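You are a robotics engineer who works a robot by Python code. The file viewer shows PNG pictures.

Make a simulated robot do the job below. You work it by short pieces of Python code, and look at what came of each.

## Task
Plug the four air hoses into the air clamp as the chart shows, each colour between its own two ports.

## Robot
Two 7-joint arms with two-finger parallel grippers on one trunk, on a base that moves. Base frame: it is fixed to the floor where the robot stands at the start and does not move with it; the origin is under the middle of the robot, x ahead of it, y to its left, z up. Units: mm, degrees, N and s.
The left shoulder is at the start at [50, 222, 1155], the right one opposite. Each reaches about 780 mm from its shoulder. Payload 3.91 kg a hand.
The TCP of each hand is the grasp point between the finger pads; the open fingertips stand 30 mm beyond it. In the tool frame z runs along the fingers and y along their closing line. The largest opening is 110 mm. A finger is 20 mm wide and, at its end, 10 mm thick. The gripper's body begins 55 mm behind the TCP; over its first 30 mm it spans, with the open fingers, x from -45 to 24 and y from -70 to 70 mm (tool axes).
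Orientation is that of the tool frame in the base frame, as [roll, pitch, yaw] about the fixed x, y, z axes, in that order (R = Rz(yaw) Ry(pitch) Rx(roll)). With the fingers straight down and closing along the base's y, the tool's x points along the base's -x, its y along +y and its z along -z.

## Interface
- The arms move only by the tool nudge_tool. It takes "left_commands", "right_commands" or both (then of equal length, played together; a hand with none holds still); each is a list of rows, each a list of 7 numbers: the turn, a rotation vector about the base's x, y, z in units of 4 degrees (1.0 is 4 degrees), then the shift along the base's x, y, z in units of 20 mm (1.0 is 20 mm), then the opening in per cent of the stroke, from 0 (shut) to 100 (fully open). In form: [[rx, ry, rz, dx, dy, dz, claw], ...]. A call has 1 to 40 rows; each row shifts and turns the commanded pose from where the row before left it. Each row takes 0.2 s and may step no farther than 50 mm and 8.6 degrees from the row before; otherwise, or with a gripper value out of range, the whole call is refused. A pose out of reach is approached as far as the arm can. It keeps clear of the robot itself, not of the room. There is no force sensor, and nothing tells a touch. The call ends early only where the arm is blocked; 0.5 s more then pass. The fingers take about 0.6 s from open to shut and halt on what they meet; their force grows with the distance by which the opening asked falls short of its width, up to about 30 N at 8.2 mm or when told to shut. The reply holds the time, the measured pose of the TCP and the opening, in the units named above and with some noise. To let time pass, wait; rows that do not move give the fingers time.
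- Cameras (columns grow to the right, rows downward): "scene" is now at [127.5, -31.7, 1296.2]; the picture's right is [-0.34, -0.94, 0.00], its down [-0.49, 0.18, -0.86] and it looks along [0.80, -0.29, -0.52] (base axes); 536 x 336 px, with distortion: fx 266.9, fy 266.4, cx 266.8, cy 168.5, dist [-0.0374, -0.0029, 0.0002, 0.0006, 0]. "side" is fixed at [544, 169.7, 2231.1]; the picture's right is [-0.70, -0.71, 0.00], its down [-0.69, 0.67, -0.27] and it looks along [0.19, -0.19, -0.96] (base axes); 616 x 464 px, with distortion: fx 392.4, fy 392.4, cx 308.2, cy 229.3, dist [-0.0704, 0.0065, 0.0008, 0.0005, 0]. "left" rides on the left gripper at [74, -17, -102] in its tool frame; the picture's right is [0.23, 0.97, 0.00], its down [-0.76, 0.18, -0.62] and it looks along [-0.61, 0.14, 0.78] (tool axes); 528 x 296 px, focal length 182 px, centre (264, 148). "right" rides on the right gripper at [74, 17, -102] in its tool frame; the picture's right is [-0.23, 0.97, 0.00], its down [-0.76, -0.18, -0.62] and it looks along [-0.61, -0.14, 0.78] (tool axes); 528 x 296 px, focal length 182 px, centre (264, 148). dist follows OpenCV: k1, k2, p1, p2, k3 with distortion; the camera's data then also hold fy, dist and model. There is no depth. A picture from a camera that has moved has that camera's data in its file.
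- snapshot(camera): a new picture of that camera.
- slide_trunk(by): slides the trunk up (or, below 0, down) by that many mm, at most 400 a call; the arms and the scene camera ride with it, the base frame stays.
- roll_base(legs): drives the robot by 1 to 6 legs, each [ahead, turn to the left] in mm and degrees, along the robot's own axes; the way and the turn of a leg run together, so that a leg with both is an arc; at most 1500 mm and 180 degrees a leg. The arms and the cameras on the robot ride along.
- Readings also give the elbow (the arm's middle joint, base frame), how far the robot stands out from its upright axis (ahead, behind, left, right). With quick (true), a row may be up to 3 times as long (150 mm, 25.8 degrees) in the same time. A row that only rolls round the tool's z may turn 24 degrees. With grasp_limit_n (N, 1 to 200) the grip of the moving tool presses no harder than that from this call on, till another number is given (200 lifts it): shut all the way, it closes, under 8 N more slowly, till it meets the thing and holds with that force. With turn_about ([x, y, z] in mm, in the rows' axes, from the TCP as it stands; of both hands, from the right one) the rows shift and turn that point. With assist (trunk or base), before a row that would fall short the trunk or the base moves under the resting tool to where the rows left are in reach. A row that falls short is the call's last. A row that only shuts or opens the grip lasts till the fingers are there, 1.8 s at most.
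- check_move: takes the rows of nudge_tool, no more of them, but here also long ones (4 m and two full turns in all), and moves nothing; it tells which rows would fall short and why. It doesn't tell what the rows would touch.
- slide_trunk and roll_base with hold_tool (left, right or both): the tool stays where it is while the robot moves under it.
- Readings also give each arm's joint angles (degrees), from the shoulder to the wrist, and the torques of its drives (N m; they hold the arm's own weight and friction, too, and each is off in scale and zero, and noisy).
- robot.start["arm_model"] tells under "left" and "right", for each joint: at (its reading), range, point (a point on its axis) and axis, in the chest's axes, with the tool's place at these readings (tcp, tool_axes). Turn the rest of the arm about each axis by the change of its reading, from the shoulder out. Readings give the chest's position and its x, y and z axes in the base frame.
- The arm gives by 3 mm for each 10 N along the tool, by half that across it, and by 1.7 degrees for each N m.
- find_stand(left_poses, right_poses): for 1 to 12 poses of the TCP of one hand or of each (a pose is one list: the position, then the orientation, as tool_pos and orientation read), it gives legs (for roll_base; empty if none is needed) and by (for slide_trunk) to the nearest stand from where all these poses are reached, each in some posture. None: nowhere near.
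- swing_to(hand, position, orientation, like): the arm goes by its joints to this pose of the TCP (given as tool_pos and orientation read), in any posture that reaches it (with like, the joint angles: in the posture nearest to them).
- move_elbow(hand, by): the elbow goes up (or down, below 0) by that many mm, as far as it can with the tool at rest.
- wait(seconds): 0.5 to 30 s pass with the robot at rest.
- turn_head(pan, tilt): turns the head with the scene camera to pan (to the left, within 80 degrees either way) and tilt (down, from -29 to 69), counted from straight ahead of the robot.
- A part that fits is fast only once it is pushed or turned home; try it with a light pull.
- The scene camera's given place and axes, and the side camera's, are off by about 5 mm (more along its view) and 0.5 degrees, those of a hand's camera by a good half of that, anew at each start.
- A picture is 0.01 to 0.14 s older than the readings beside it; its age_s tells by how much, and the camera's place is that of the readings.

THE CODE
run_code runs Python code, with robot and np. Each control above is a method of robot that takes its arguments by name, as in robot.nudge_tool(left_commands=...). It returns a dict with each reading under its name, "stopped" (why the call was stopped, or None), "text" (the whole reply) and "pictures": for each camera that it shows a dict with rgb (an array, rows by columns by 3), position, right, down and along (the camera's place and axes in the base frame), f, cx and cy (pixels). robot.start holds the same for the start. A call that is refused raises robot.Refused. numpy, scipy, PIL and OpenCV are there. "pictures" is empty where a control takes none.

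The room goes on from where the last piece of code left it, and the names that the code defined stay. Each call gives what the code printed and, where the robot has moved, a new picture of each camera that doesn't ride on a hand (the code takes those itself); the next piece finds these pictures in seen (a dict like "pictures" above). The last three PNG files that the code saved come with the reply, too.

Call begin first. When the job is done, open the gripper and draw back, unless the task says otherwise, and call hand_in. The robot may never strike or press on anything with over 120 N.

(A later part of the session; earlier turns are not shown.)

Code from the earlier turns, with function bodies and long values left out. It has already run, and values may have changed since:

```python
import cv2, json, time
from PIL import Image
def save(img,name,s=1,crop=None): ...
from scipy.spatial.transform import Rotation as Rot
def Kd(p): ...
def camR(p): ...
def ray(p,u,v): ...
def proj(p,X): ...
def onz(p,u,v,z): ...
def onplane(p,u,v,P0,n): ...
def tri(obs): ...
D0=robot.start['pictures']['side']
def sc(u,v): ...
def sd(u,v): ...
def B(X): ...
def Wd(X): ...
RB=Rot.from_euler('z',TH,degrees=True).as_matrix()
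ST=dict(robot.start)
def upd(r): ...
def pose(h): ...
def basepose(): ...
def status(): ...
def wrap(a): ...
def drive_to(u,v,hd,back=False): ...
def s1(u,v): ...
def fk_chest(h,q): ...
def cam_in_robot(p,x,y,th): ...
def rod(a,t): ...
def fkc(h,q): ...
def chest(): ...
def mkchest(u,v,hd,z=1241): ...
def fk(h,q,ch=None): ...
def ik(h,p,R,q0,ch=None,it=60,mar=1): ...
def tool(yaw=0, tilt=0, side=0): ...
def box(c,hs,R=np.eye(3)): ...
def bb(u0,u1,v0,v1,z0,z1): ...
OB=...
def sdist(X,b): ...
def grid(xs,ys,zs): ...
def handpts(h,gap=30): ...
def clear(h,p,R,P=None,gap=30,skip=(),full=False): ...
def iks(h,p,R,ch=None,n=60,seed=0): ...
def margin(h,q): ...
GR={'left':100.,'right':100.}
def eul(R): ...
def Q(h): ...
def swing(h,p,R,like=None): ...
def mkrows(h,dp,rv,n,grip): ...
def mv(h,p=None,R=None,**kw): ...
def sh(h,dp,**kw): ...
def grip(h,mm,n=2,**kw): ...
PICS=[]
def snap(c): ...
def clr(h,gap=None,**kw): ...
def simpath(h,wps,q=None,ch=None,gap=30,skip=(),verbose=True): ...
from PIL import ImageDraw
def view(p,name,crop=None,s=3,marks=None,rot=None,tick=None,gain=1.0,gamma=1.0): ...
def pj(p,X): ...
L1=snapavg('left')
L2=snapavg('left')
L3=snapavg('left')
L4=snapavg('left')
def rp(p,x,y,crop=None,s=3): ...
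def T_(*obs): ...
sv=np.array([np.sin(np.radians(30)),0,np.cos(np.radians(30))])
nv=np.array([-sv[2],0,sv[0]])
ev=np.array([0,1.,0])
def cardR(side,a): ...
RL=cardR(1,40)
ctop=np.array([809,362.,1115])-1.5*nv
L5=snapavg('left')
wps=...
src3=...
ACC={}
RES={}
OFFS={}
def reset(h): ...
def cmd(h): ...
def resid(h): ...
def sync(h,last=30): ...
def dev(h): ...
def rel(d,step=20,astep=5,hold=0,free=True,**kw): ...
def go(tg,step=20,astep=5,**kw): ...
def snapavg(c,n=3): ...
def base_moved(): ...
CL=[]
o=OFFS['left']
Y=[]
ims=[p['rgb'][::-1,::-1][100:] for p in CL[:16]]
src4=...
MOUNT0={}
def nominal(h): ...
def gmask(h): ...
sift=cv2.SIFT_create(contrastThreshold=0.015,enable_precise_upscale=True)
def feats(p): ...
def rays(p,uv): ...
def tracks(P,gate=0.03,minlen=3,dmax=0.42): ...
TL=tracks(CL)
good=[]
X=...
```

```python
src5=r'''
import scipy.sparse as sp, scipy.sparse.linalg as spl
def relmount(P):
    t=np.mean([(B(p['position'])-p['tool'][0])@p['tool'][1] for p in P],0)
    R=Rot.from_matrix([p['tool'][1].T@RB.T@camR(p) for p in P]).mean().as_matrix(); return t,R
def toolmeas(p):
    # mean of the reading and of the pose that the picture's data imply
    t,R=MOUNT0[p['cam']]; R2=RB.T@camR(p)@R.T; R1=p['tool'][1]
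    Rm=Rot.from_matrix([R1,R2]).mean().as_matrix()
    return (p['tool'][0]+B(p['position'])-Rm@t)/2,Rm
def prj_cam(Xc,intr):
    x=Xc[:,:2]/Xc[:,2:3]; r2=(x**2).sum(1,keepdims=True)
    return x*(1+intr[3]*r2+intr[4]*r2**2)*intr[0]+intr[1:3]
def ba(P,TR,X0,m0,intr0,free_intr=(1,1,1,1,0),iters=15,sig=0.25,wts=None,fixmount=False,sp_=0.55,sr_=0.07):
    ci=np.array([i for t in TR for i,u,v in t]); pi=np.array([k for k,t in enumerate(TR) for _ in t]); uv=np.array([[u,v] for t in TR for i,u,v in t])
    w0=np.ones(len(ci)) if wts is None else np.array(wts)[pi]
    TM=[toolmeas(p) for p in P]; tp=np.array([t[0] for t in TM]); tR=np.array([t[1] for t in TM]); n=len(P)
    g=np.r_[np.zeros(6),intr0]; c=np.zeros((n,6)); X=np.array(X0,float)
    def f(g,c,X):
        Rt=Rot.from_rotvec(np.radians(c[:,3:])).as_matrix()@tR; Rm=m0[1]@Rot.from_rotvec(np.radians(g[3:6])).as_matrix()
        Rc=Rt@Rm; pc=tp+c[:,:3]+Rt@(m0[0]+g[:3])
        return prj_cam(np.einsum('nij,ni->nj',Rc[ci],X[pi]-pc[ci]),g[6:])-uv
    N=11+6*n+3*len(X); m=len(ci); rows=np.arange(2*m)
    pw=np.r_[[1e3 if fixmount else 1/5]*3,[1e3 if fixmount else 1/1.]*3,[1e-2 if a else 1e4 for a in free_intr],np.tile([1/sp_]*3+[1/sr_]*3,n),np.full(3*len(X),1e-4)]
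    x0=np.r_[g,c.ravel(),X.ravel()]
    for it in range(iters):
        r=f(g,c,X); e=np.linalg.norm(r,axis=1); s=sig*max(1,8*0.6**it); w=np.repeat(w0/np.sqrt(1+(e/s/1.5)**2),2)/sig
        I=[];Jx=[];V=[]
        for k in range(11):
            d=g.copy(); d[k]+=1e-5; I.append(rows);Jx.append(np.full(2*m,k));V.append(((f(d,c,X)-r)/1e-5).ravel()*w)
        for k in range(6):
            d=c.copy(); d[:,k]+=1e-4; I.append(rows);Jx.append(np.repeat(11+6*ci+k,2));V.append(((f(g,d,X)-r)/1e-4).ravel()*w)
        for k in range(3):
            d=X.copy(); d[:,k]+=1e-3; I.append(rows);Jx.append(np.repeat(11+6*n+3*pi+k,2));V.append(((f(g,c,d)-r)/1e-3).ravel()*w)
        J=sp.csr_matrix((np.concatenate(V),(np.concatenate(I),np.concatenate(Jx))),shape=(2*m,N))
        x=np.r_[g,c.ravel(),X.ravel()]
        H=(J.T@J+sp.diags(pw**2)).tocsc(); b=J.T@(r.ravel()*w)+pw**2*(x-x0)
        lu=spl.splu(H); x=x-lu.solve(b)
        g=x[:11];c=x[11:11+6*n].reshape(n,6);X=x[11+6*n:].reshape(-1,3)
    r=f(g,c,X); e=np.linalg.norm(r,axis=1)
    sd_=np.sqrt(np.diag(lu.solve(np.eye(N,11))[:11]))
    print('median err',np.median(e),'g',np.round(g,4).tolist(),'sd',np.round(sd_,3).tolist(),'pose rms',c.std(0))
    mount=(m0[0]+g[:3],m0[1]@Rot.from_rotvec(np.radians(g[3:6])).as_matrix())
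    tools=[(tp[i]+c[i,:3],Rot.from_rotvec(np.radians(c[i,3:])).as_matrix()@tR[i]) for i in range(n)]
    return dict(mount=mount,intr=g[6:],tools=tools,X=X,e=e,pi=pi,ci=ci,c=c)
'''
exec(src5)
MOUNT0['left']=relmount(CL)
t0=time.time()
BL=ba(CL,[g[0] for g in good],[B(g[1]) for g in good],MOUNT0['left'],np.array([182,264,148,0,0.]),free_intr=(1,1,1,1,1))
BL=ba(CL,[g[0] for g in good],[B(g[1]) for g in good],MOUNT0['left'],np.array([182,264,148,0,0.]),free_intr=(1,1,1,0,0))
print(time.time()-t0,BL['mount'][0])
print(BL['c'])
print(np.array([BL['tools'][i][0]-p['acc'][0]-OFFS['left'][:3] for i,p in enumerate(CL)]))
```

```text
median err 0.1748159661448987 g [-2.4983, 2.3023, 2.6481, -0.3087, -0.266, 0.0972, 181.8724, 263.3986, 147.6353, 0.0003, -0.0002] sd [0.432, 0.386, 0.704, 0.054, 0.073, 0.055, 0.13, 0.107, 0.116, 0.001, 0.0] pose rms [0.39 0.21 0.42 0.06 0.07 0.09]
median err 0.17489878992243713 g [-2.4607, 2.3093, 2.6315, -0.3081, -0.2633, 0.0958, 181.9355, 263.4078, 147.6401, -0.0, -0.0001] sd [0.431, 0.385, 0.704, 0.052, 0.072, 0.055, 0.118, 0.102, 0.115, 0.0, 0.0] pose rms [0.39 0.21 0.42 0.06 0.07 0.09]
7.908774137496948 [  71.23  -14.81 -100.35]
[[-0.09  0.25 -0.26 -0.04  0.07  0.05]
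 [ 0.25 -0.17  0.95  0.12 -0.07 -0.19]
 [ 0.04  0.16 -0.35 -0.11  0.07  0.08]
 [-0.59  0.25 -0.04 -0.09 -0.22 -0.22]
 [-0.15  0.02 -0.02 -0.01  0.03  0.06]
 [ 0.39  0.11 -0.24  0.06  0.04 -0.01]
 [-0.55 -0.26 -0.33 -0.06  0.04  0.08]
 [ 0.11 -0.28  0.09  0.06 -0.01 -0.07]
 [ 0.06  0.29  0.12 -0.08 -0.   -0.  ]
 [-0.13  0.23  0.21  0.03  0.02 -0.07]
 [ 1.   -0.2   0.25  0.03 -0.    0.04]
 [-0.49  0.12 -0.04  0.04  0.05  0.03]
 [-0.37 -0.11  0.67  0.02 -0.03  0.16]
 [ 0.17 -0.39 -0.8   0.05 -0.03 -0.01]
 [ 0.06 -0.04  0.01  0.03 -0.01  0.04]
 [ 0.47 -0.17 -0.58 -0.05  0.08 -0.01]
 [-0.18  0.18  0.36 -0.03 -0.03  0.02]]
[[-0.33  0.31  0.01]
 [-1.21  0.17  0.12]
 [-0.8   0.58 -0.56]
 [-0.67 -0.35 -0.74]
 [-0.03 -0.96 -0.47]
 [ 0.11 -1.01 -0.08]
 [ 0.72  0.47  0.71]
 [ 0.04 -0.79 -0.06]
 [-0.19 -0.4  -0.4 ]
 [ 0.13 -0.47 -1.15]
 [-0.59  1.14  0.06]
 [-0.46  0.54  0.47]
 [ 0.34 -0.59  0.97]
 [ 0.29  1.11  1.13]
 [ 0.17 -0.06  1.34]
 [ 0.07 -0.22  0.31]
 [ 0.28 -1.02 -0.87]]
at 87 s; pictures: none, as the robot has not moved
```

```python
INTR=np.array([182,263.5,147.5,0,0.])
BL=ba(CL,[g[0] for g in good],BL['X'],MOUNT0['left'],INTR,free_intr=(0,0,0,0,0))
MOUNT={'left':BL['mount']}
src6=r'''
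def setpose(p,tl):
    # returns a copy of picture p whose camera data follow from tool pose tl (bench frame) and the fitted mount
    t,R=MOUNT[p['cam']]; q=dict(p); Rc=RB@tl[1]@R
    q.update(position=Wd(tl[0]+tl[1]@t),right=Rc[:,0],down=Rc[:,1],along=Rc[:,2],cx=263.5,cy=147.5,tl=tl,raw=p.get('raw',p)); return q
def fix(p): return setpose(p,toolmeas(p.get('raw',p)))
def rectify(p,O,a,b,na,nb,res=0.25,interp=cv2.INTER_CUBIC):
    # picture of the plane O + i*a + j*b (bench frame); columns along a, rows along b
    ia=np.arange(-na,na+res/2,res); ib=np.arange(-nb,nb+res/2,res)
    G=np.array(O,float)+ia[None,:,None]*np.array(a,float)+ib[:,None,None]*np.array(b,float)
    Xc=(Wd(G.reshape(-1,3))-p['position'])@camR(p)
    d=p.get('dist',np.zeros(5)); uv=prj_cam(Xc,np.array([p['f'],p['cx'],p['cy'],d[0],d[1]])).reshape(len(ib),len(ia),2).astype(np.float32)
    return cv2.remap(p['rgb'],uv[...,0],uv[...,1],interp)
def hole(p,X,search=5,half=None):
    res=0.25; n=search+7
    im=rectify(p,X,[0,-1,0],[0,0,-1],n,n,res).astype(np.float32); g=np.log(im[...,:2].mean(2)+20)
    k=np.arange(-7,7+res/2,res); r=np.hypot(*np.meshgrid(k,k))
    T=cv2.GaussianBlur((r>3.8).astype(np.float32),(0,0),3); M=(r<6.5).astype(np.float32)
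    if half is not None: M*=half(*np.meshgrid(k,k))
    c=cv2.matchTemplate(g,T,cv2.TM_CCOEFF_NORMED,mask=M); c[~np.isfinite(c)]=-1
    j,i=np.unravel_index(c.argmax(),c.shape); s=c[j,i]
    if 0<i<c.shape[1]-1 and 0<j<c.shape[0]-1:
        i=i+.5*(c[j,i-1]-c[j,i+1])/(c[j,i-1]-2*s+c[j,i+1]); i0=int(round(i)); j=j+.5*(c[j-1,i0]-c[j+1,i0])/(c[j-1,i0]-2*c[j,i0]+c[j+1,i0])
    else: s=0
    Y=np.array(X,float)+np.array([0,-(i*res-search),-(j*res-search)])
    return Y,s,im
'''
exec(src6)
CLf=[setpose(p,t) for p,t in zip(CL,BL['tools'])]
PORT={}
f1,f2,f3,f4=[fix(p) for p in (L1,L2,L3,L4)]
PORT['IN']=T_(rp(f1,716,543),rp(f2,676,430),rp(f3,472,719))[0]
PORT['1']=T_(rp(f1,925,586),rp(f2,974,484),rp(f3,735,588))[0]
PORT['P']=T_(rp(f1,1254,654),rp(f2,1475,573),rp(f3,971,470),rp(f4,668,583))[0]
PORT['2']=PORT['1']-[0,45,0]; PORT['A']=PORT['P']-[0,45,0]; PORT['B']=PORT['P']-[0,90,0]
print(PORT)
rowsim=[]
for k in PORT:
  for it in range(2):
    obs=[];ims=[]
    for p in CLf:
        Y,s,im=hole(p,PORT[k]); ims.append(im.astype(np.uint8))
        if s>0.9: obs.append((p,*pj(p,Y)[0]))
    X,e=tri(obs); PORT[k]=B(X)
  print(k,PORT[k],len(obs),e); rowsim.append(np.hstack(ims))
save(np.vstack(rowsim),'a.png')
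```

```text
median err 0.17485783122031998 g [-2.2706, 2.3817, 2.7234, -0.2812, -0.2416, 0.0929, 182.0, 263.5, 147.5, 0.0, -0.0] sd [0.413, 0.371, 0.692, 0.045, 0.07, 0.055, 0.0, 0.0, 0.0, 0.0, 0.0] pose rms [0.38 0.21 0.42 0.06 0.07 0.09]
{'IN': array([880.01, 669.44, 894.01]), '1': array([882.91, 538.86, 889.98]), 'P': array([880.99, 360.07, 894.26]), '2': array([882.91, 493.86, 889.98]), 'A': array([880.99, 315.07, 894.26]), 'B': array([880.99, 270.07, 894.26])}
IN [880.95 670.24 892.01] 15 [0.12 0.03 0.03 0.05 0.05 0.02 0.17 0.05 0.09 0.06 0.04 0.04 0.12 0.07 0.35]
1 [881.62 539.85 891.91] 16 [0.2  0.04 0.11 0.07 0.08 0.03 0.18 0.09 0.06 0.14 0.08 0.06 0.06 0.08 0.11 0.17]
P [882.16 359.4  892.14] 8 [0.16 0.12 0.23 0.11 0.43 0.29 0.11 0.1 ]
2 [881.64 494.69 892.09] 4 [0.12 0.14 0.06 0.14]
A [883.07 313.47 891.24] 4 [0.21 0.21 0.4  0.06]
B [882.33 269.54 892.07] 8 [0.23 0.03 0.27 0.27 0.37 0.25 0.18 0.08]
at 87 s; pictures: a.png
```

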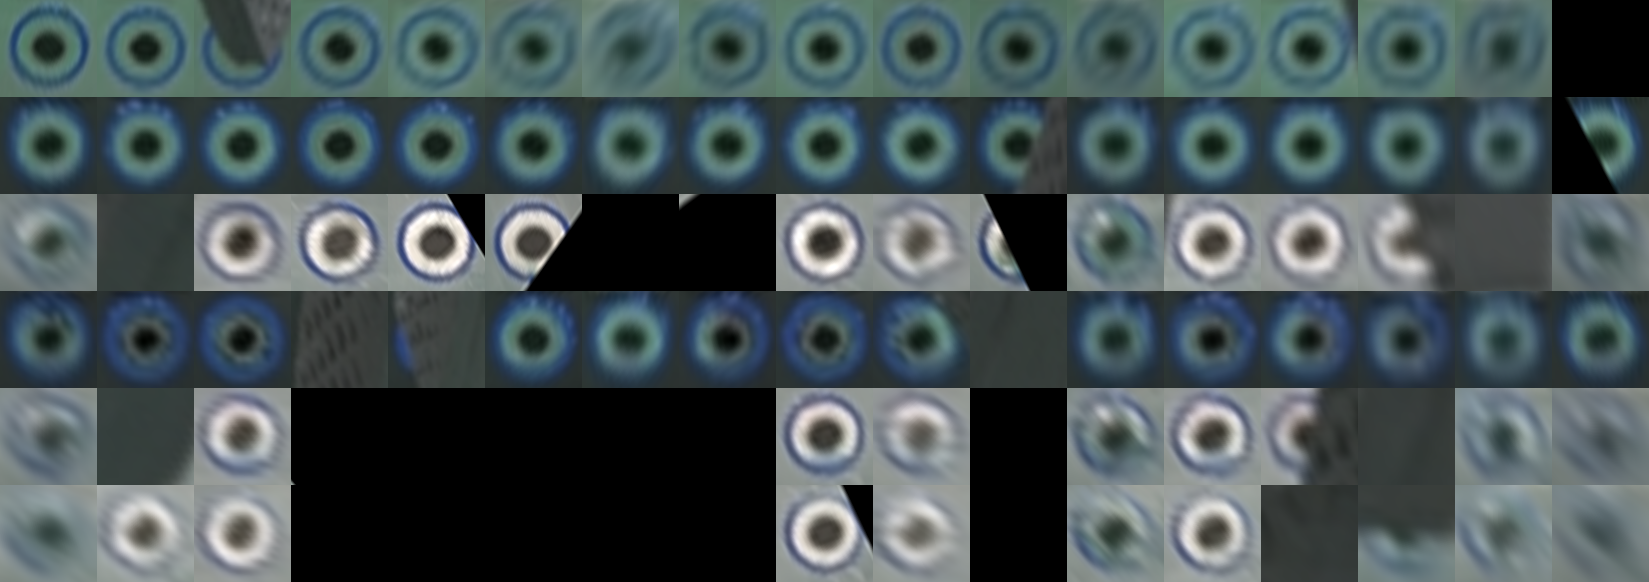

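```python
PORT['2']=np.array([881.75,494.8,892.]);PORT['A']=np.array([882.35,314.5,892.]);PORT['B']=np.array([882.5,269.5,892.])
X=BL['X']; cnt=np.bincount(BL['pi']); em=np.bincount(BL['pi'],BL['e'])/cnt
m=(abs(X[:,2]-850)<8)&(X[:,0]<865)&(X[:,0]>600)&(X[:,1]<730)&(X[:,1]>380)&(cnt>=4)&(em<0.35)
print(np.sort(X[m,2]))
f5=fix(L5)
print('foot corner',*T_(rp(f1,1229,741),rp(f2,1425,704),rp(f3,995,543),rp(f4,735,673),rp(f5,301,837)))
print('front corner',*T_(rp(f3,1309,822),rp(f4,1187,809)))
print('rib1 foot',*T_(rp(f1,1403,800),rp(f4,803,579),rp(f5,484,735)))
print('rib top',B(onplane(*rp(f5,818,514),Wd([0,275,0]),RB[:,1])))
for xy in [(855,355),(815,560),(752,885)]:
    Y=B(onplane(*rp(f5,*xy),Wd([0,358,0]),RB[:,1])); print('edge',Y,(Y-ctop)@nv)
print('sil',*T_(rp(f1,1358,580),rp(f3,987,380),rp(f4,647,447),rp(f5,384,528)))
print('valve corner',*T_(rp(f1,1233,608),rp(f2,1474,511),rp(f3,941,450),rp(f4,632,555),rp(f5,254,655)))
m=(abs((X-ctop)@nv)<15)&(X[:,1]<362)&(X[:,1]>100)&(X[:,2]<1120)&(X[:,2]>850)&(em<0.35)
print(np.sort((X[m]-ctop)@nv))
view(CLf[14],'a.png',rot=True,marks=[pj(CLf[14],[ctop,ctop-300*sv])])
view(f5,'b.png',(200,0,330,190),s=6,rot=True,marks=[pj(f5,[ctop,ctop-300*sv])])
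```

```text
[849.44 849.85 849.91 850.08 850.28 850.34 855.57 857.66 857.76]
foot corner [846.3  357.19 851.72] [0.53 0.89 0.64 1.33 0.91]
front corner [655.81 361.62 860.36] [0.04 0.04]
rib1 foot [833.33 280.74 859.66] [0.43 0.82 0.68]
rib top [ 779.    275.   1054.74]
edge [ 803.81  358.   1114.22] 5.606049836451781
edge [ 771.86  358.   1057.06] 4.694598351865327
edge [719.09 358.   962.92] 3.3238123237853556
sil [902.71 342.64 950.7 ] [0.71 1.35 0.96 0.65]
valve corner [885.99 386.09 923.21] [3.49 2.48 4.63 2.69 1.19]
[]
at 87 s; pictures: a.png, b.png
```

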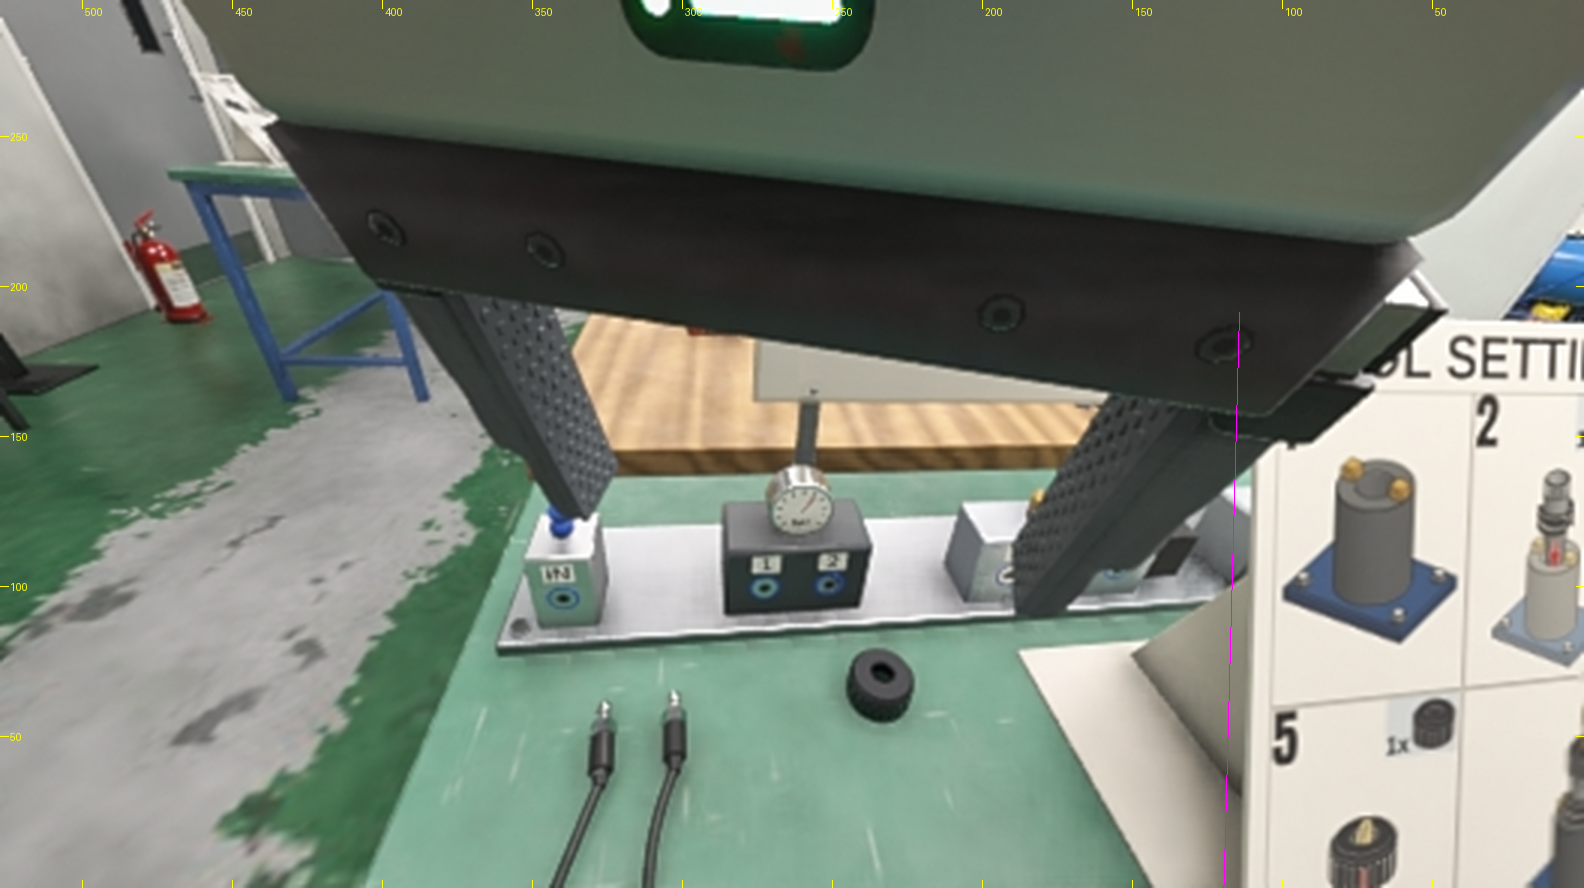

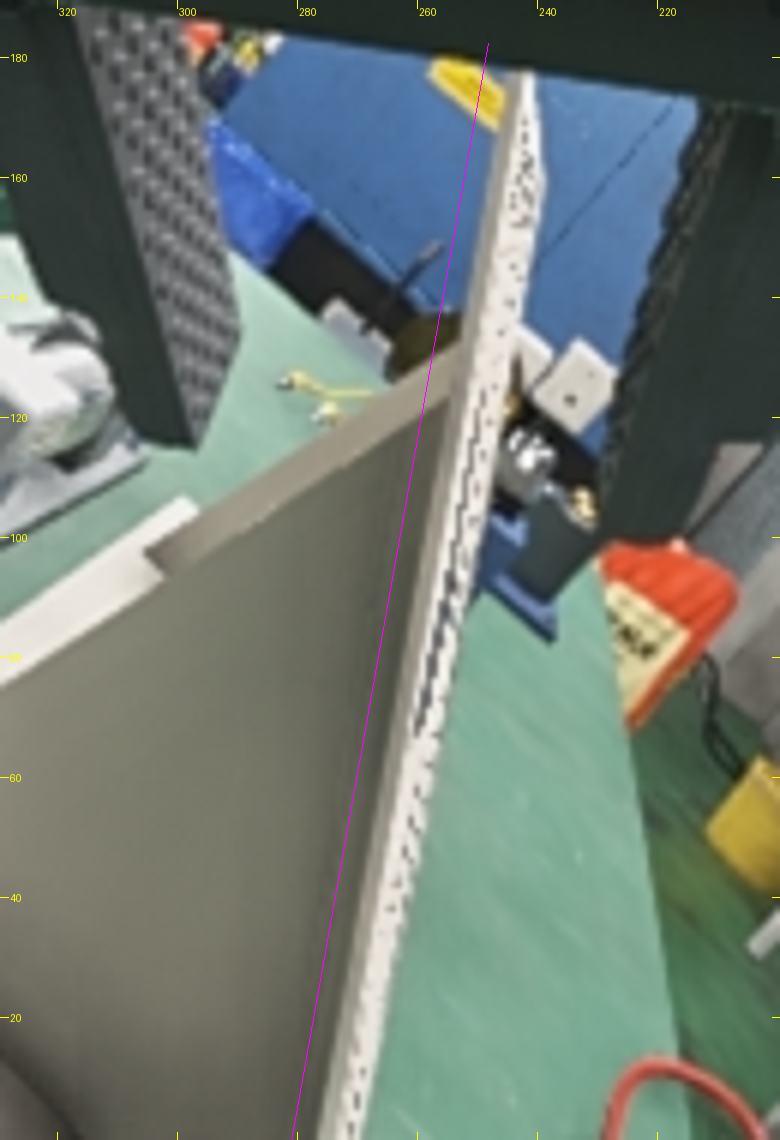

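```python
OB['sil']=bb(895,912,285,350,926,953); OB['valve']=bb(882,930,200,388,850,926); OB['reg']=bb(881,945,462,567,850,928); OB['noz']=bb(881,921,648,692,850,928); OB['cyl']=bb(882,948,-50,150,850,930)
OB['card']=box([731.5,148,985],[2,211,152],Rot.from_euler('y',30,degrees=True).as_matrix())
pg=ctop-sv*95-ev*12+3.5*nv
grip('left',50)
mv('left',pg-RL[:,2]*80,RL); mv('left',pg,RL,step=10,hold=1); sync('left')
p=fix(snapavg('left')); status(); print(ST['left_joint torques'])
tp,tR=p['tl']
view(p,'a.png',(180,0,350,200),s=5,rot=True,marks=[pj(p,[tp+tR@[0,0,30],tp+tR@[0,0,-30]])])
```

```text
t 92.6 base [290.69 398.17  -1.3 ] chest [ 291.61  397.12 1239.9 ] trunk [-483.0, 0.0] out [580.0, 293.0, 377.0, 481.0]
left [ 760.42  350.   1032.7 ] x [-0.382, 0.644, -0.663] z [-0.325, -0.765, -0.556] gap 50.3 elb [ 627.52  703.66 1179.7 ] q [77.9, 21.9, -89.7, 70.8, 136.6, -62.6, -43.3]
right [ 666.85  195.38 1280.6 ] x [-1.0, 0.023, 0.002] z [-0.002, 0.004, -1.0] gap 110.2 elb [ 479.37  -15.32 1419.  ] q [143.2, 42.5, -114.1, 101.0, 129.3, -97.4, 52.6]
[13.48, -0.3, 6.09, 0.43, 0.76, 0.08, 0.01]
at 93 s; pictures: scene, side, a.png
```

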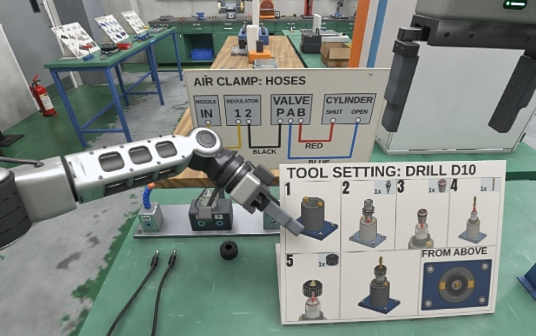

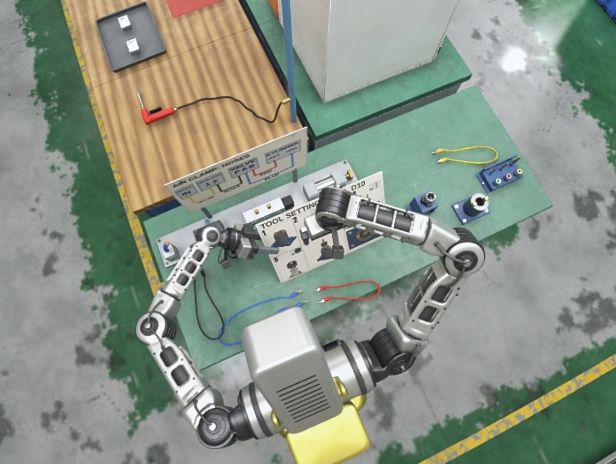

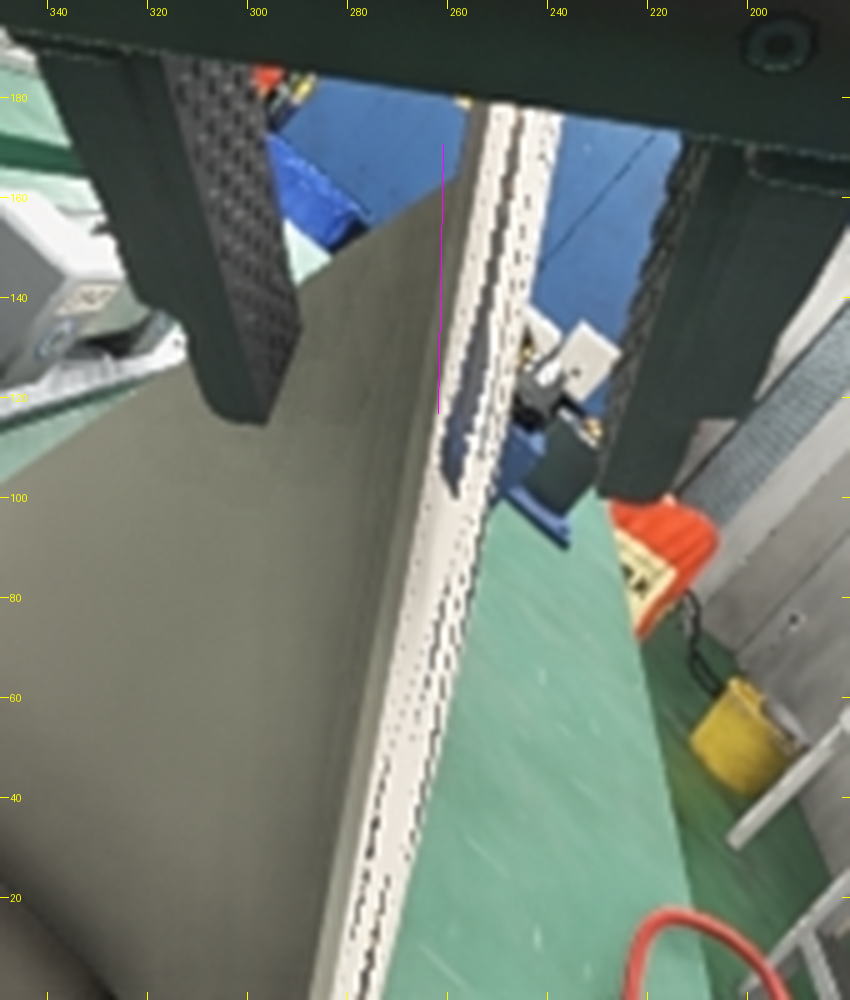

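```python
def wrench(h,tau):
    p,R,P,A=fk(h,Q(h)); J=np.r_[np.cross(A,(p-P)/1000).T,A.T]
    return np.linalg.lstsq(J.T,np.array(tau),rcond=None)[0]
def tq(h): return np.array(ST[h+'_joint torques'])
sA=snapavg('scene'); t0=tq('left')
print(grip('left',0,n=6)); print(dev('left'),tq('left')-t0,wrench('left',tq('left')-t0))
pA=fix(snapavg('left'))
for i in range(2):
    sh('left',[-2,0,0],hold=2,free=False); print(dev('left'),tq('left')-t0,wrench('left',tq('left')-t0),ST['left_finger_gap'])
sB=snapavg('scene'); pB=fix(snapavg('left'))
d=np.abs(sA['rgb'].astype(int)-sB['rgb']).astype(np.uint8)
save(np.clip(d*4.,0,255).astype(np.uint8),'a.png',3)
save(np.hstack([pA['rgb'][::-1,::-1][96:,130:400],pB['rgb'][::-1,::-1][96:,130:400]]),'b.png',3)
```

```text
2.7
[ 1.37 -1.29 -0.38 -0.14 -0.04 -0.02] [-1.27  0.57 -1.3   0.25 -0.33 -0.08 -0.01] [-3.93  1.87 -2.22 -0.06 -0.43  0.68]
[ 2.3  -0.4   0.12 -0.09  0.07  0.11] [-1.05  0.41 -0.67  0.8  -0.04 -0.18 -0.01] [-5.86  2.55 -0.82 -0.32 -0.51  0.86] 2.7
[ 1.79  0.91 -0.08 -0.09  0.07  0.11] [-1.75  0.2  -1.82  0.84 -0.26 -0.42 -0.03] [-5.76  2.08 -2.58  0.   -0.44  0.67] 2.7
at 96 s; pictures: scene, side, a.png, b.png
```

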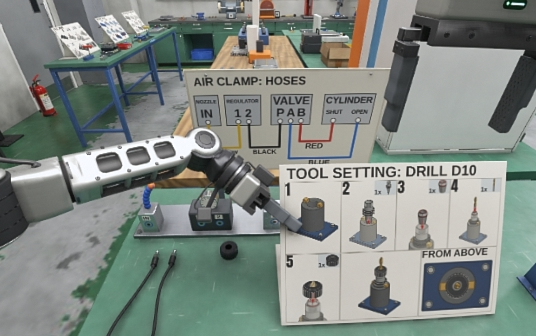

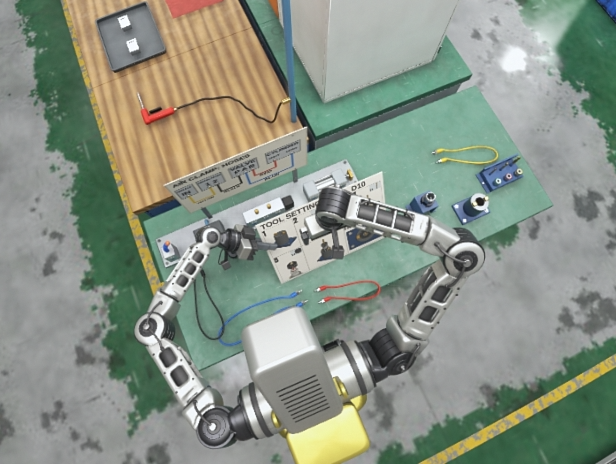

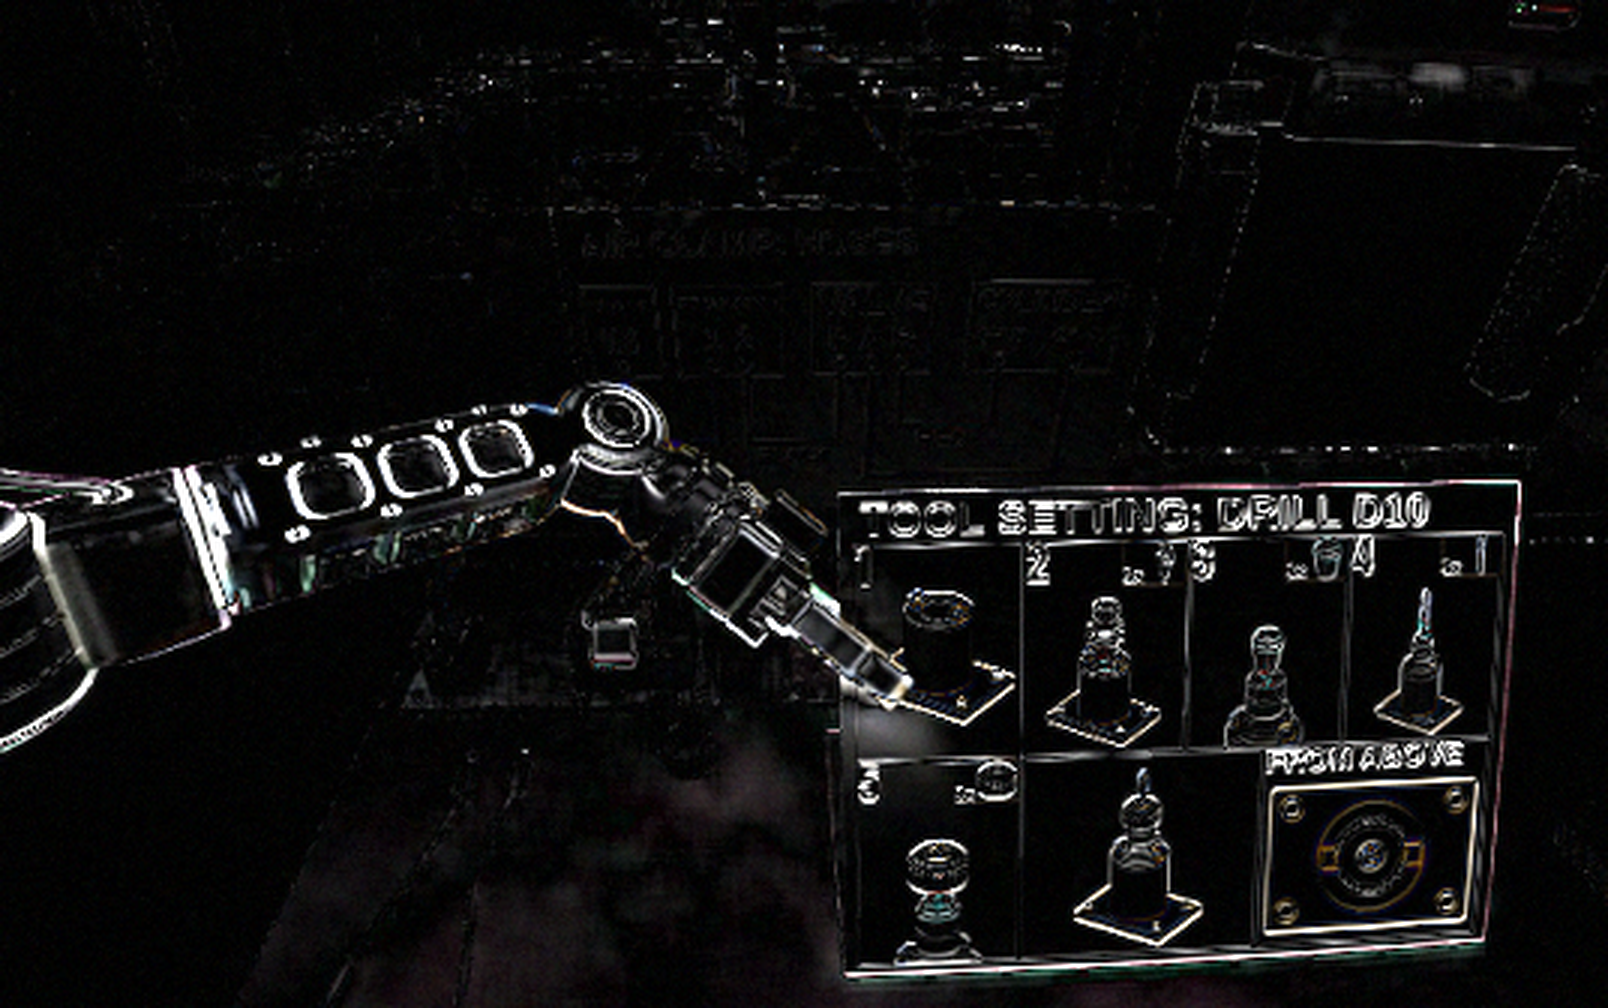

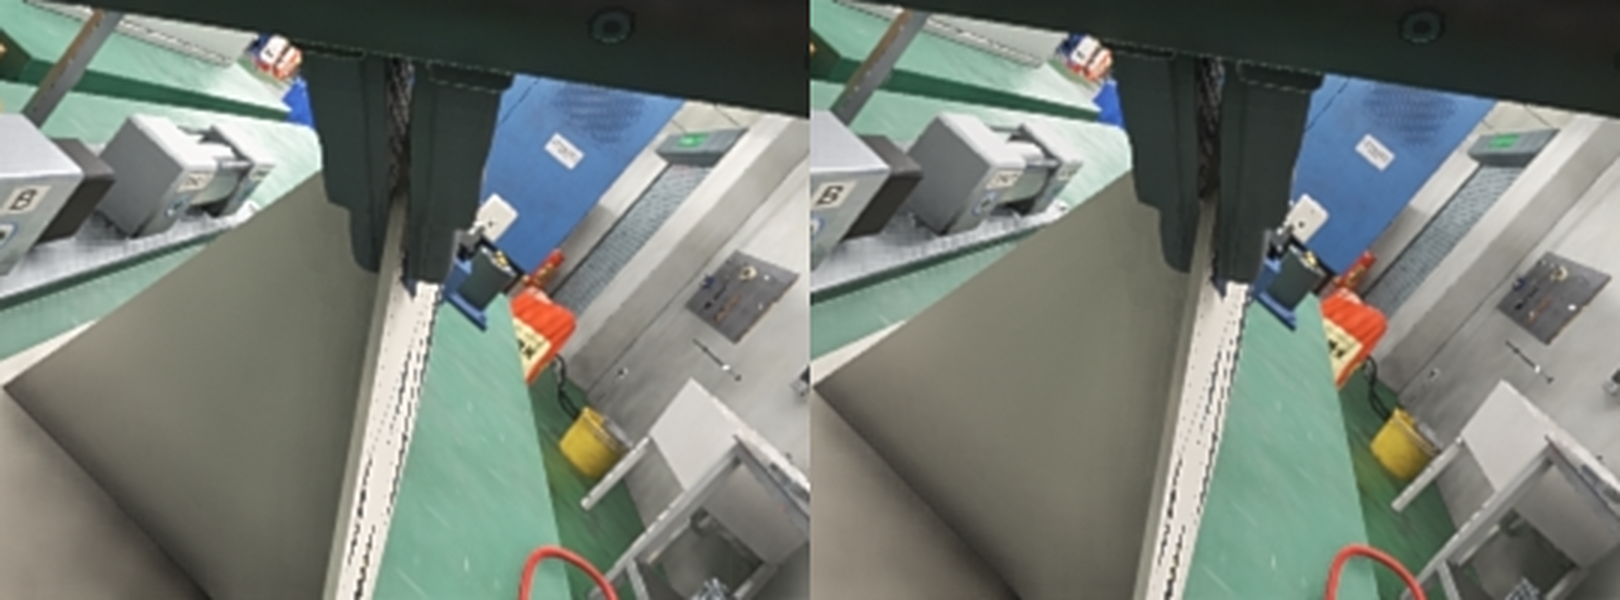

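```python
D2=snapavg('side')
def topview(p,name,z=850,u=(480,1110),v=(-720,760),res=1.0,marks=()):
    im=rectify(p,[(u[0]+u[1])/2,(v[0]+v[1])/2,z],[0,-1,0],[-1,0,0],(v[1]-v[0])/2,(u[1]-u[0])/2,res)
    im=Image.fromarray(im); d=ImageDraw.Draw(im); st=100 if res>=0.7 else 50 if res>0.3 else 10
    for a in range(int(np.ceil(u[0]/st))*st,int(u[1]),st):
        y=(u[1]-a)/res; d.line([0,y,10,y],fill=(255,255,0)); d.text((12,y-5),str(a),fill=(255,255,0))
        for b in range(int(np.ceil(v[0]/st))*st,int(v[1]),st):
            x=(v[1]-b)/res; d.line([x-2,y,x+2,y],fill=(255,255,0)); d.line([x,y-2,x,y+2],fill=(255,255,0))
    for b in range(int(np.ceil(v[0]/st))*st,int(v[1]),st):
        x=(v[1]-b)/res; d.line([x,0,x,10],fill=(255,255,0)); d.text((x+2,10),str(b),fill=(255,255,0))
    for m in marks:
        m=np.atleast_2d(m); xy=[((v[1]-a[1])/res,(u[1]-a[0])/res) for a in m]
        if len(xy)==1: x,y=xy[0]; d.line([x-5,y,x+5,y],fill=(255,0,255)); d.line([x,y-5,x,y+5],fill=(255,0,255))
        else: d.line(xy,fill=(255,0,255))
    if name: im.save(name)
    return im
topview(D0,'a.png',z=853)
print('holder top',*T_(sc(1084,472),sd(1203,463)),'drill',*T_(sc(1519,510),sd(1556,312)),'flange',*T_(sc(1017,624),sd(1138,563)))
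```

```text
holder top [ 704.67 -217.82  984.61] [3.73 3.73] drill [ 709.07 -610.73  945.8 ] [2.58 2.58] flange [ 669.46 -173.58  854.18] [4.33 4.33]
at 96 s; pictures: a.png
```

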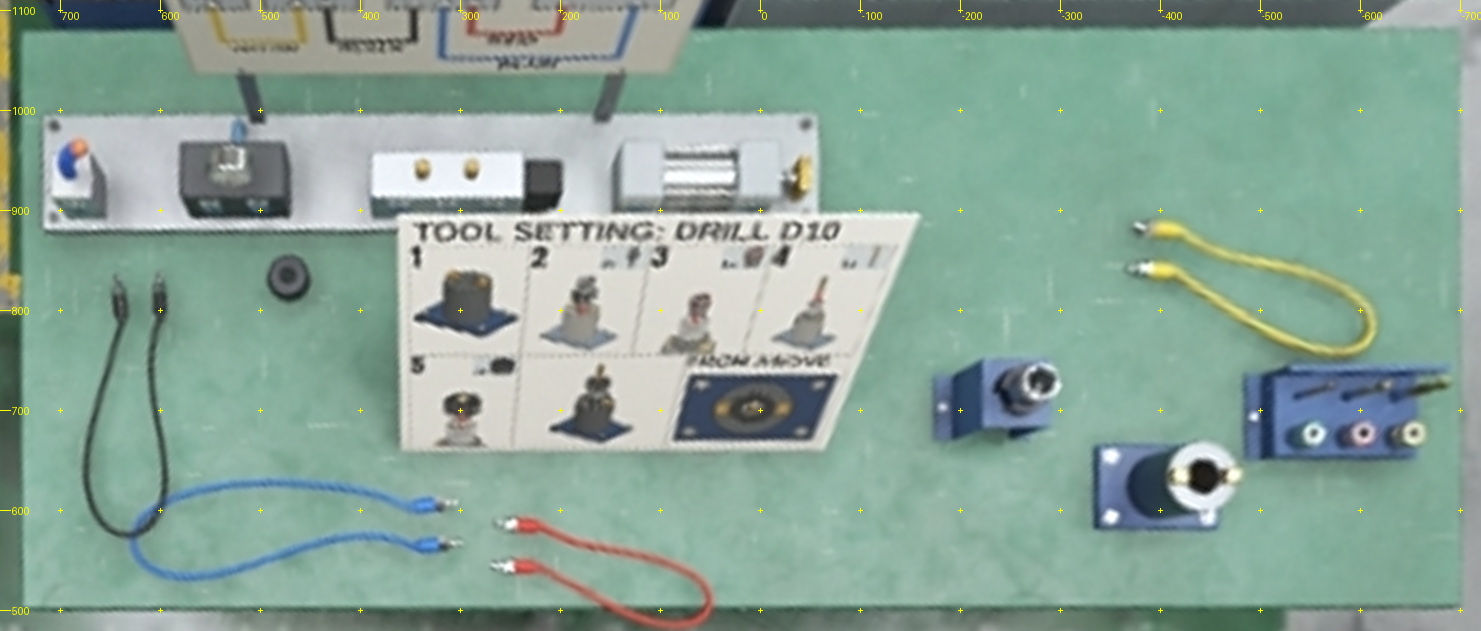

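```python
p0,R0=cmd('left')
o=simpath('left',[(p0+[0,-90,0],R0)],skip=('card',),gap=3)
for i in range(3):
    sh('left',[0,-30,0],step=6,free=False); print(dev('left'),wrench('left',tq('left')-t0),ST['left_finger_gap'])
grip('left',50,n=3)
sh('left',-RL[:,2]*70,step=10)
status()
```

```text
left [ 755.85  259.98 1033.68] ok True margin 28.0 (92.4, 'body', 'sil') [ 78.28   7.32 -90.41  60.7  135.48 -59.   -40.06]
[ 1.18  0.43  1.02 -0.05  0.01 -0.22] [-2.51 -1.65 -3.46  0.04 -0.27  0.49] 2.7
[-0.11 -0.84  1.62 -0.05  0.01 -0.12] [-1.6  -1.4  -0.62  0.47 -0.23  0.36] 2.7
[ 0.63  1.09  0.22 -0.05  0.01 -0.22] [-2.91 -1.73 -2.06  0.6  -0.53  0.74] 2.7
t 103.2 base [290.69 398.17  -1.3 ] chest [ 292.29  397.58 1238.6 ] trunk [-483.0, 0.0] out [599.0, 293.0, 341.0, 481.0]
left [ 777.12  314.16 1073.8 ] x [-0.382, 0.643, -0.664] z [-0.322, -0.766, -0.557] gap 50.3 elb [ 641.9   665.16 1200.3 ] q [82.1, 14.5, -88.1, 62.9, 137.6, -65.7, -40.4]
right [ 666.92  195.19 1280.5 ] x [-1.0, 0.023, 0.002] z [-0.002, 0.004, -1.0] gap 110.2 elb [ 479.12  -16.37 1423.2 ] q [143.2, 42.5, -114.1, 100.8, 129.4, -97.5, 52.6]
at 103 s; pictures: scene, side
```

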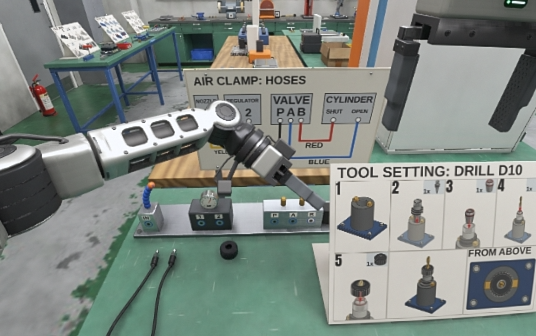

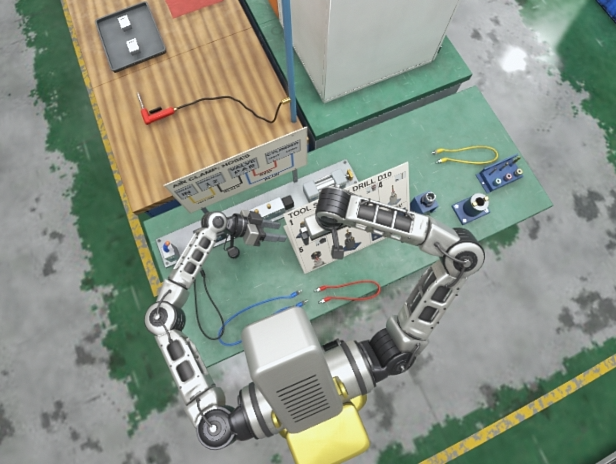

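```python
def setcard(u,vl):
    OB['card']=box([u+76,vl-210,985],[2,211,152],Rot.from_euler('y',30,degrees=True).as_matrix())
    OB['rib1']=bb(u+90,u+178,vl-87,vl-81,850,1050); OB['rib2']=bb(u+90,u+178,vl-339,vl-333,850,1050); OB['foot']=bb(u,u+191,vl-420,vl,850,854)
setcard(653,268)
OB['tools']=bb(668,755,-272,-170,850,990); OB['tools2']=bb(580,667,-460,-333,850,950); OB['tools3']=bb(650,750,-660,-483,850,955); OB['nut']=bb(806,850,452,496,850,875)
def safe(h,wps,gap=None,mc=15,skip=(),verbose=False,**kw):
    gap=ST[h+'_finger_gap'] if gap is None else gap
    wps=[(cmd(h)[0] if p is None else p,cmd(h)[1] if R is None else R) for p,R in wps]
    o=simpath(h,wps,gap=gap,skip=skip,verbose=verbose)
    if not all(x[0] and x[2][0]>mc for x in o):
        for w,x in zip(wps,o): print(np.array(w[0]),x)
        raise RuntimeError('path not safe')
    return wps
def path(h,wps,gap=None,mc=15,skip=(),**kw):
    for w in safe(h,wps,gap,mc,skip): mv(h,*w,**kw)
path('left',[([770,450,1120],tool(-60,-20)),([680,760,1150],tool(0,0))])
wr=[([680,420,1200],tool(0,0)),([760,460,1100],tool(10,-15)),([790,480,1040],tool(35,-20)),([790,500,1000],tool(25,-25)),([800,500,960],tool(15,-25)),([810,480,945],tool(0,-10)),
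([800,450,960],tool(-10,-20)),([790,480,1000],tool(-20,-25)),([780,480,1060],tool(-35,-15)),([780,460,1080],tool(-10,-30)),([760,450,1020],tool(10,-35)),([790,430,980],tool(20,-15,15)),([790,480,1000],tool(0,-10,-15)),
([780,480,1040],tool(0,5)),([740,500,1000],tool(10,-10)),([760,520,1050],tool(50,-25)),([760,500,1060],tool(75,-20)),([720,460,1100],tool(20,-20)),([770,460,1120],tool(10,0))]
o=simpath('right',wr,gap=110)
```

```text
right [ 680.  420. 1200.] ok True margin 19.6 (141.1, 'finger', 'card') [ 130.69    5.48 -110.46   87.9   131.86  -79.46   69.44]
right [ 760.  460. 1100.] ok True margin 18.9 (120.1, 'finger', 'card') [ 120.29   -4.05 -119.61   81.48  112.99  -60.59   64.73]
right [ 790.  480. 1040.] ok True margin 19.0 (85.8, 'finger', 'gauge') [ 109.22   -3.77 -120.65   76.76  104.43  -49.52   40.21]
right [ 790.  500. 1000.] ok True margin 12.0 (66.8, 'finger', 'reg') [ 108.08  -11.02 -127.95   76.04   95.77  -42.17   62.21]
right [800. 500. 960.] ok True margin 7.0 (47.6, 'finger', 'reg') [ 102.92  -16.01 -132.53   69.07   94.04  -42.69   72.71]
right [810. 480. 945.] ok True margin 6.1 (47.2, 'finger', 'nut') [  93.76  -16.85 -127.19   49.55  110.07  -59.42   61.53]
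right [800. 450. 960.] ok True margin 8.3 (50.9, 'finger', 'reg') [ 104.72  -14.22 -134.6    69.57  101.73  -50.78   89.54]
right [ 790.  480. 1000.] ok True margin 1.8 (53.8, 'finger', 'reg') [ 109.85  -21.21 -133.25   67.17  104.04  -58.06  101.95]
right [ 780.  480. 1060.] ok True margin 2.7 (63.7, 'finger', 'gauge') [ 112.92  -18.11 -125.32   60.94  116.95  -70.69  102.48]
right [ 780.  460. 1080.] ok True margin 6.0 (90.1, 'finger', 'gauge') [ 123.98  -13.17 -128.41   83.4   100.75  -55.96   98.83]
right [ 760.  450. 1020.] ok True margin 10.0 (105.1, 'finger', 'card') [ 123.36  -12.63 -137.     98.14   75.4   -38.31  109.58]
right [790. 430. 980.] ok True margin 9.5 (54.9, 'body', 'card') [ 103.06    5.66 -125.91   79.89  112.4   -38.56   44.2 ]
right [ 790.  480. 1000.] ok True margin 1.0 (61.6, 'finger', 'valve') [  96.06  -22.   -118.84   46.13  100.44  -81.06   63.54]
right [ 780.  480. 1040.] ok True margin 3.5 (90.6, 'finger', 'reg') [  96.66  -13.38 -107.27   46.45  112.    -83.92   55.53]
right [ 740.  500. 1000.] ok True margin 11.6 (105.8, 'finger', 'nut') [ 100.14   -9.88 -113.76   73.09   97.97  -65.44   70.04]
right [ 760.  520. 1050.] ok True margin 14.1 (86.5, 'finger', 'gauge') [ 102.19   -1.25 -108.39   81.45   91.27  -52.18   33.71]
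right [ 760.  500. 1060.] ok True margin 22.8 (86.1, 'finger', 'gauge') [  98.76    2.07 -102.36   76.11  103.18  -60.65   -4.79]
right [ 720.  460. 1100.] ok True margin 25.9 (93.5, 'finger', 'gauge') [ 115.95    3.48 -109.82   96.56   95.19  -62.88   70.75]
right [ 770.  460. 1120.] ok True margin 17.0 (123.4, 'finger', 'card') [ 109.07   -5.98 -106.42   60.85  115.59  -84.06   51.34]
at 110 s; pictures: scene, side
```

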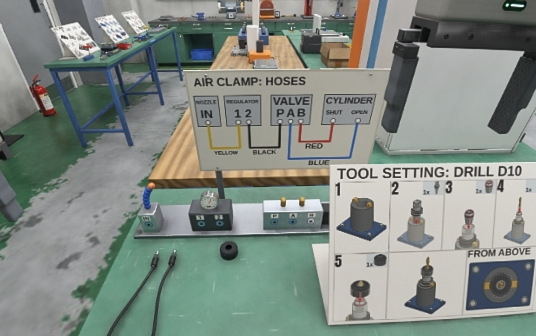

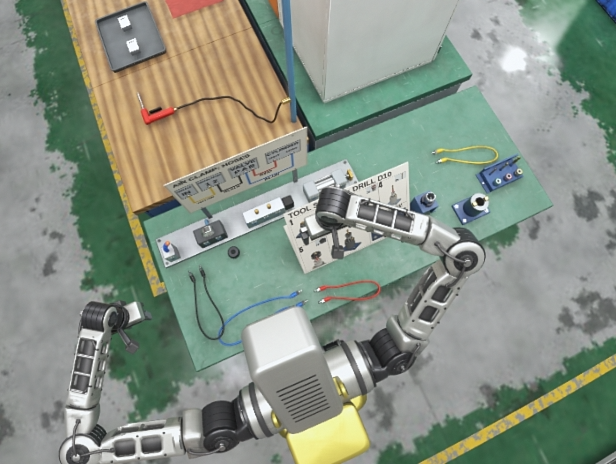

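```python
CR=[]
for i,(p,R) in enumerate(wr):
    p=np.array(p,float)-[0,25,0]
    path('right',[(p,R)],hold=1,mc=25)
    if i>0: CR.append(snapavg('right'))
sync('right'); status()
MOUNT0['right']=relmount(CR); print(MOUNT0['right'][0])
TR=tracks(CR); goodR=[]
for t in TR:
    X,e=tri([(CR[i],u,v) for i,u,v in t]); er=np.array([np.linalg.norm(proj(CR[i],X)[0]-[u,v]) for i,u,v in t])
    dist=min(np.linalg.norm(X-CR[i]['position']) for i,u,v in t)
    if er.max()<8 and 60<dist<6000: goodR.append((t,X,er))
print(len(goodR))
BR=ba(CR,[g[0] for g in goodR],[B(g[1]) for g in goodR],MOUNT0['right'],INTR,free_intr=(1,1,1,1,0))
BR=ba(CR,[g[0] for g in goodR],BR['X'],MOUNT0['right'],INTR,free_intr=(0,0,0,0,0))
MOUNT['right']=BR['mount']; print(MOUNT['right'][0])
CRf=[setpose(p,t) for p,t in zip(CR,BR['tools'])]
for k in ('IN','1','2','P','A','B'):
    obs=[]
    for p in CRf:
        Y,s,im=hole(p,PORT[k])
        if s>0.88: obs.append((p,*pj(p,Y)[0]))
    if len(obs)>2:
        X,e=tri(obs); print(k,B(X)-PORT[k],len(obs),e.max())
view(CRf[8],'a.png',rot=True)
```

```text
t 140.8 base [290.69 398.17  -1.3 ] chest [ 292.12  397.2  1239.6 ] trunk [-483.0, 0.0] out [524.0, 293.0, 571.0, 293.0]
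left [ 678.11  760.21 1150.6 ] x [-1.0, -0.0, 0.002] z [-0.002, -0.003, -1.0] gap 50.3 elb [ 430.5  898.3 1299.1] q [133.8, 74.7, -121.1, 108.4, 104.1, -97.5, 32.9]
right [ 768.77  434.16 1120.5 ] x [-0.985, -0.174, 0.005] z [-0.005, -0.004, -1.0] gap 110.2 elb [ 620.06  188.18 1326.4 ] q [108.3, -0.2, -103.9, 67.0, 112.5, -85.1, 52.6]
[  74.08   16.   -102.02]
969
median err 0.20407135725807407 g [1.4112, 0.6171, 0.7255, -0.0006, 0.1886, 0.4845, 182.1728, 263.5752, 147.5041, 0.0001, 0.0] sd [0.421, 0.376, 0.715, 0.058, 0.079, 0.059, 0.128, 0.093, 0.134, 0.0, 0.0] pose rms [0.41 0.37 0.47 0.1  0.1  0.11]
median err 0.20331001882571825 g [1.3128, 0.5499, 0.8883, -0.0068, 0.1721, 0.4773, 182.0, 263.5, 147.5, -0.0, -0.0] sd [0.415, 0.364, 0.708, 0.043, 0.077, 0.058, 0.0, 0.0, 0.0, 0.0, 0.0] pose rms [0.41 0.38 0.46 0.1  0.1  0.11]
[  75.4    16.55 -101.13]
IN [ 0.27 -0.17 -0.33] 9 0.26548853073359213
1 [-0.16  0.   -0.13] 16 0.2932822081084062
2 [-0.18  0.08 -0.22] 16 0.31918403038101395
P [ 0.13  0.46 -0.86] 15 0.3549618767908782
A [ 0.2   0.24 -0.89] 13 0.4093048954867672
B [-0.02  0.39 -0.71] 12 0.27744262971022365
at 141 s; pictures: scene, side, a.png
```

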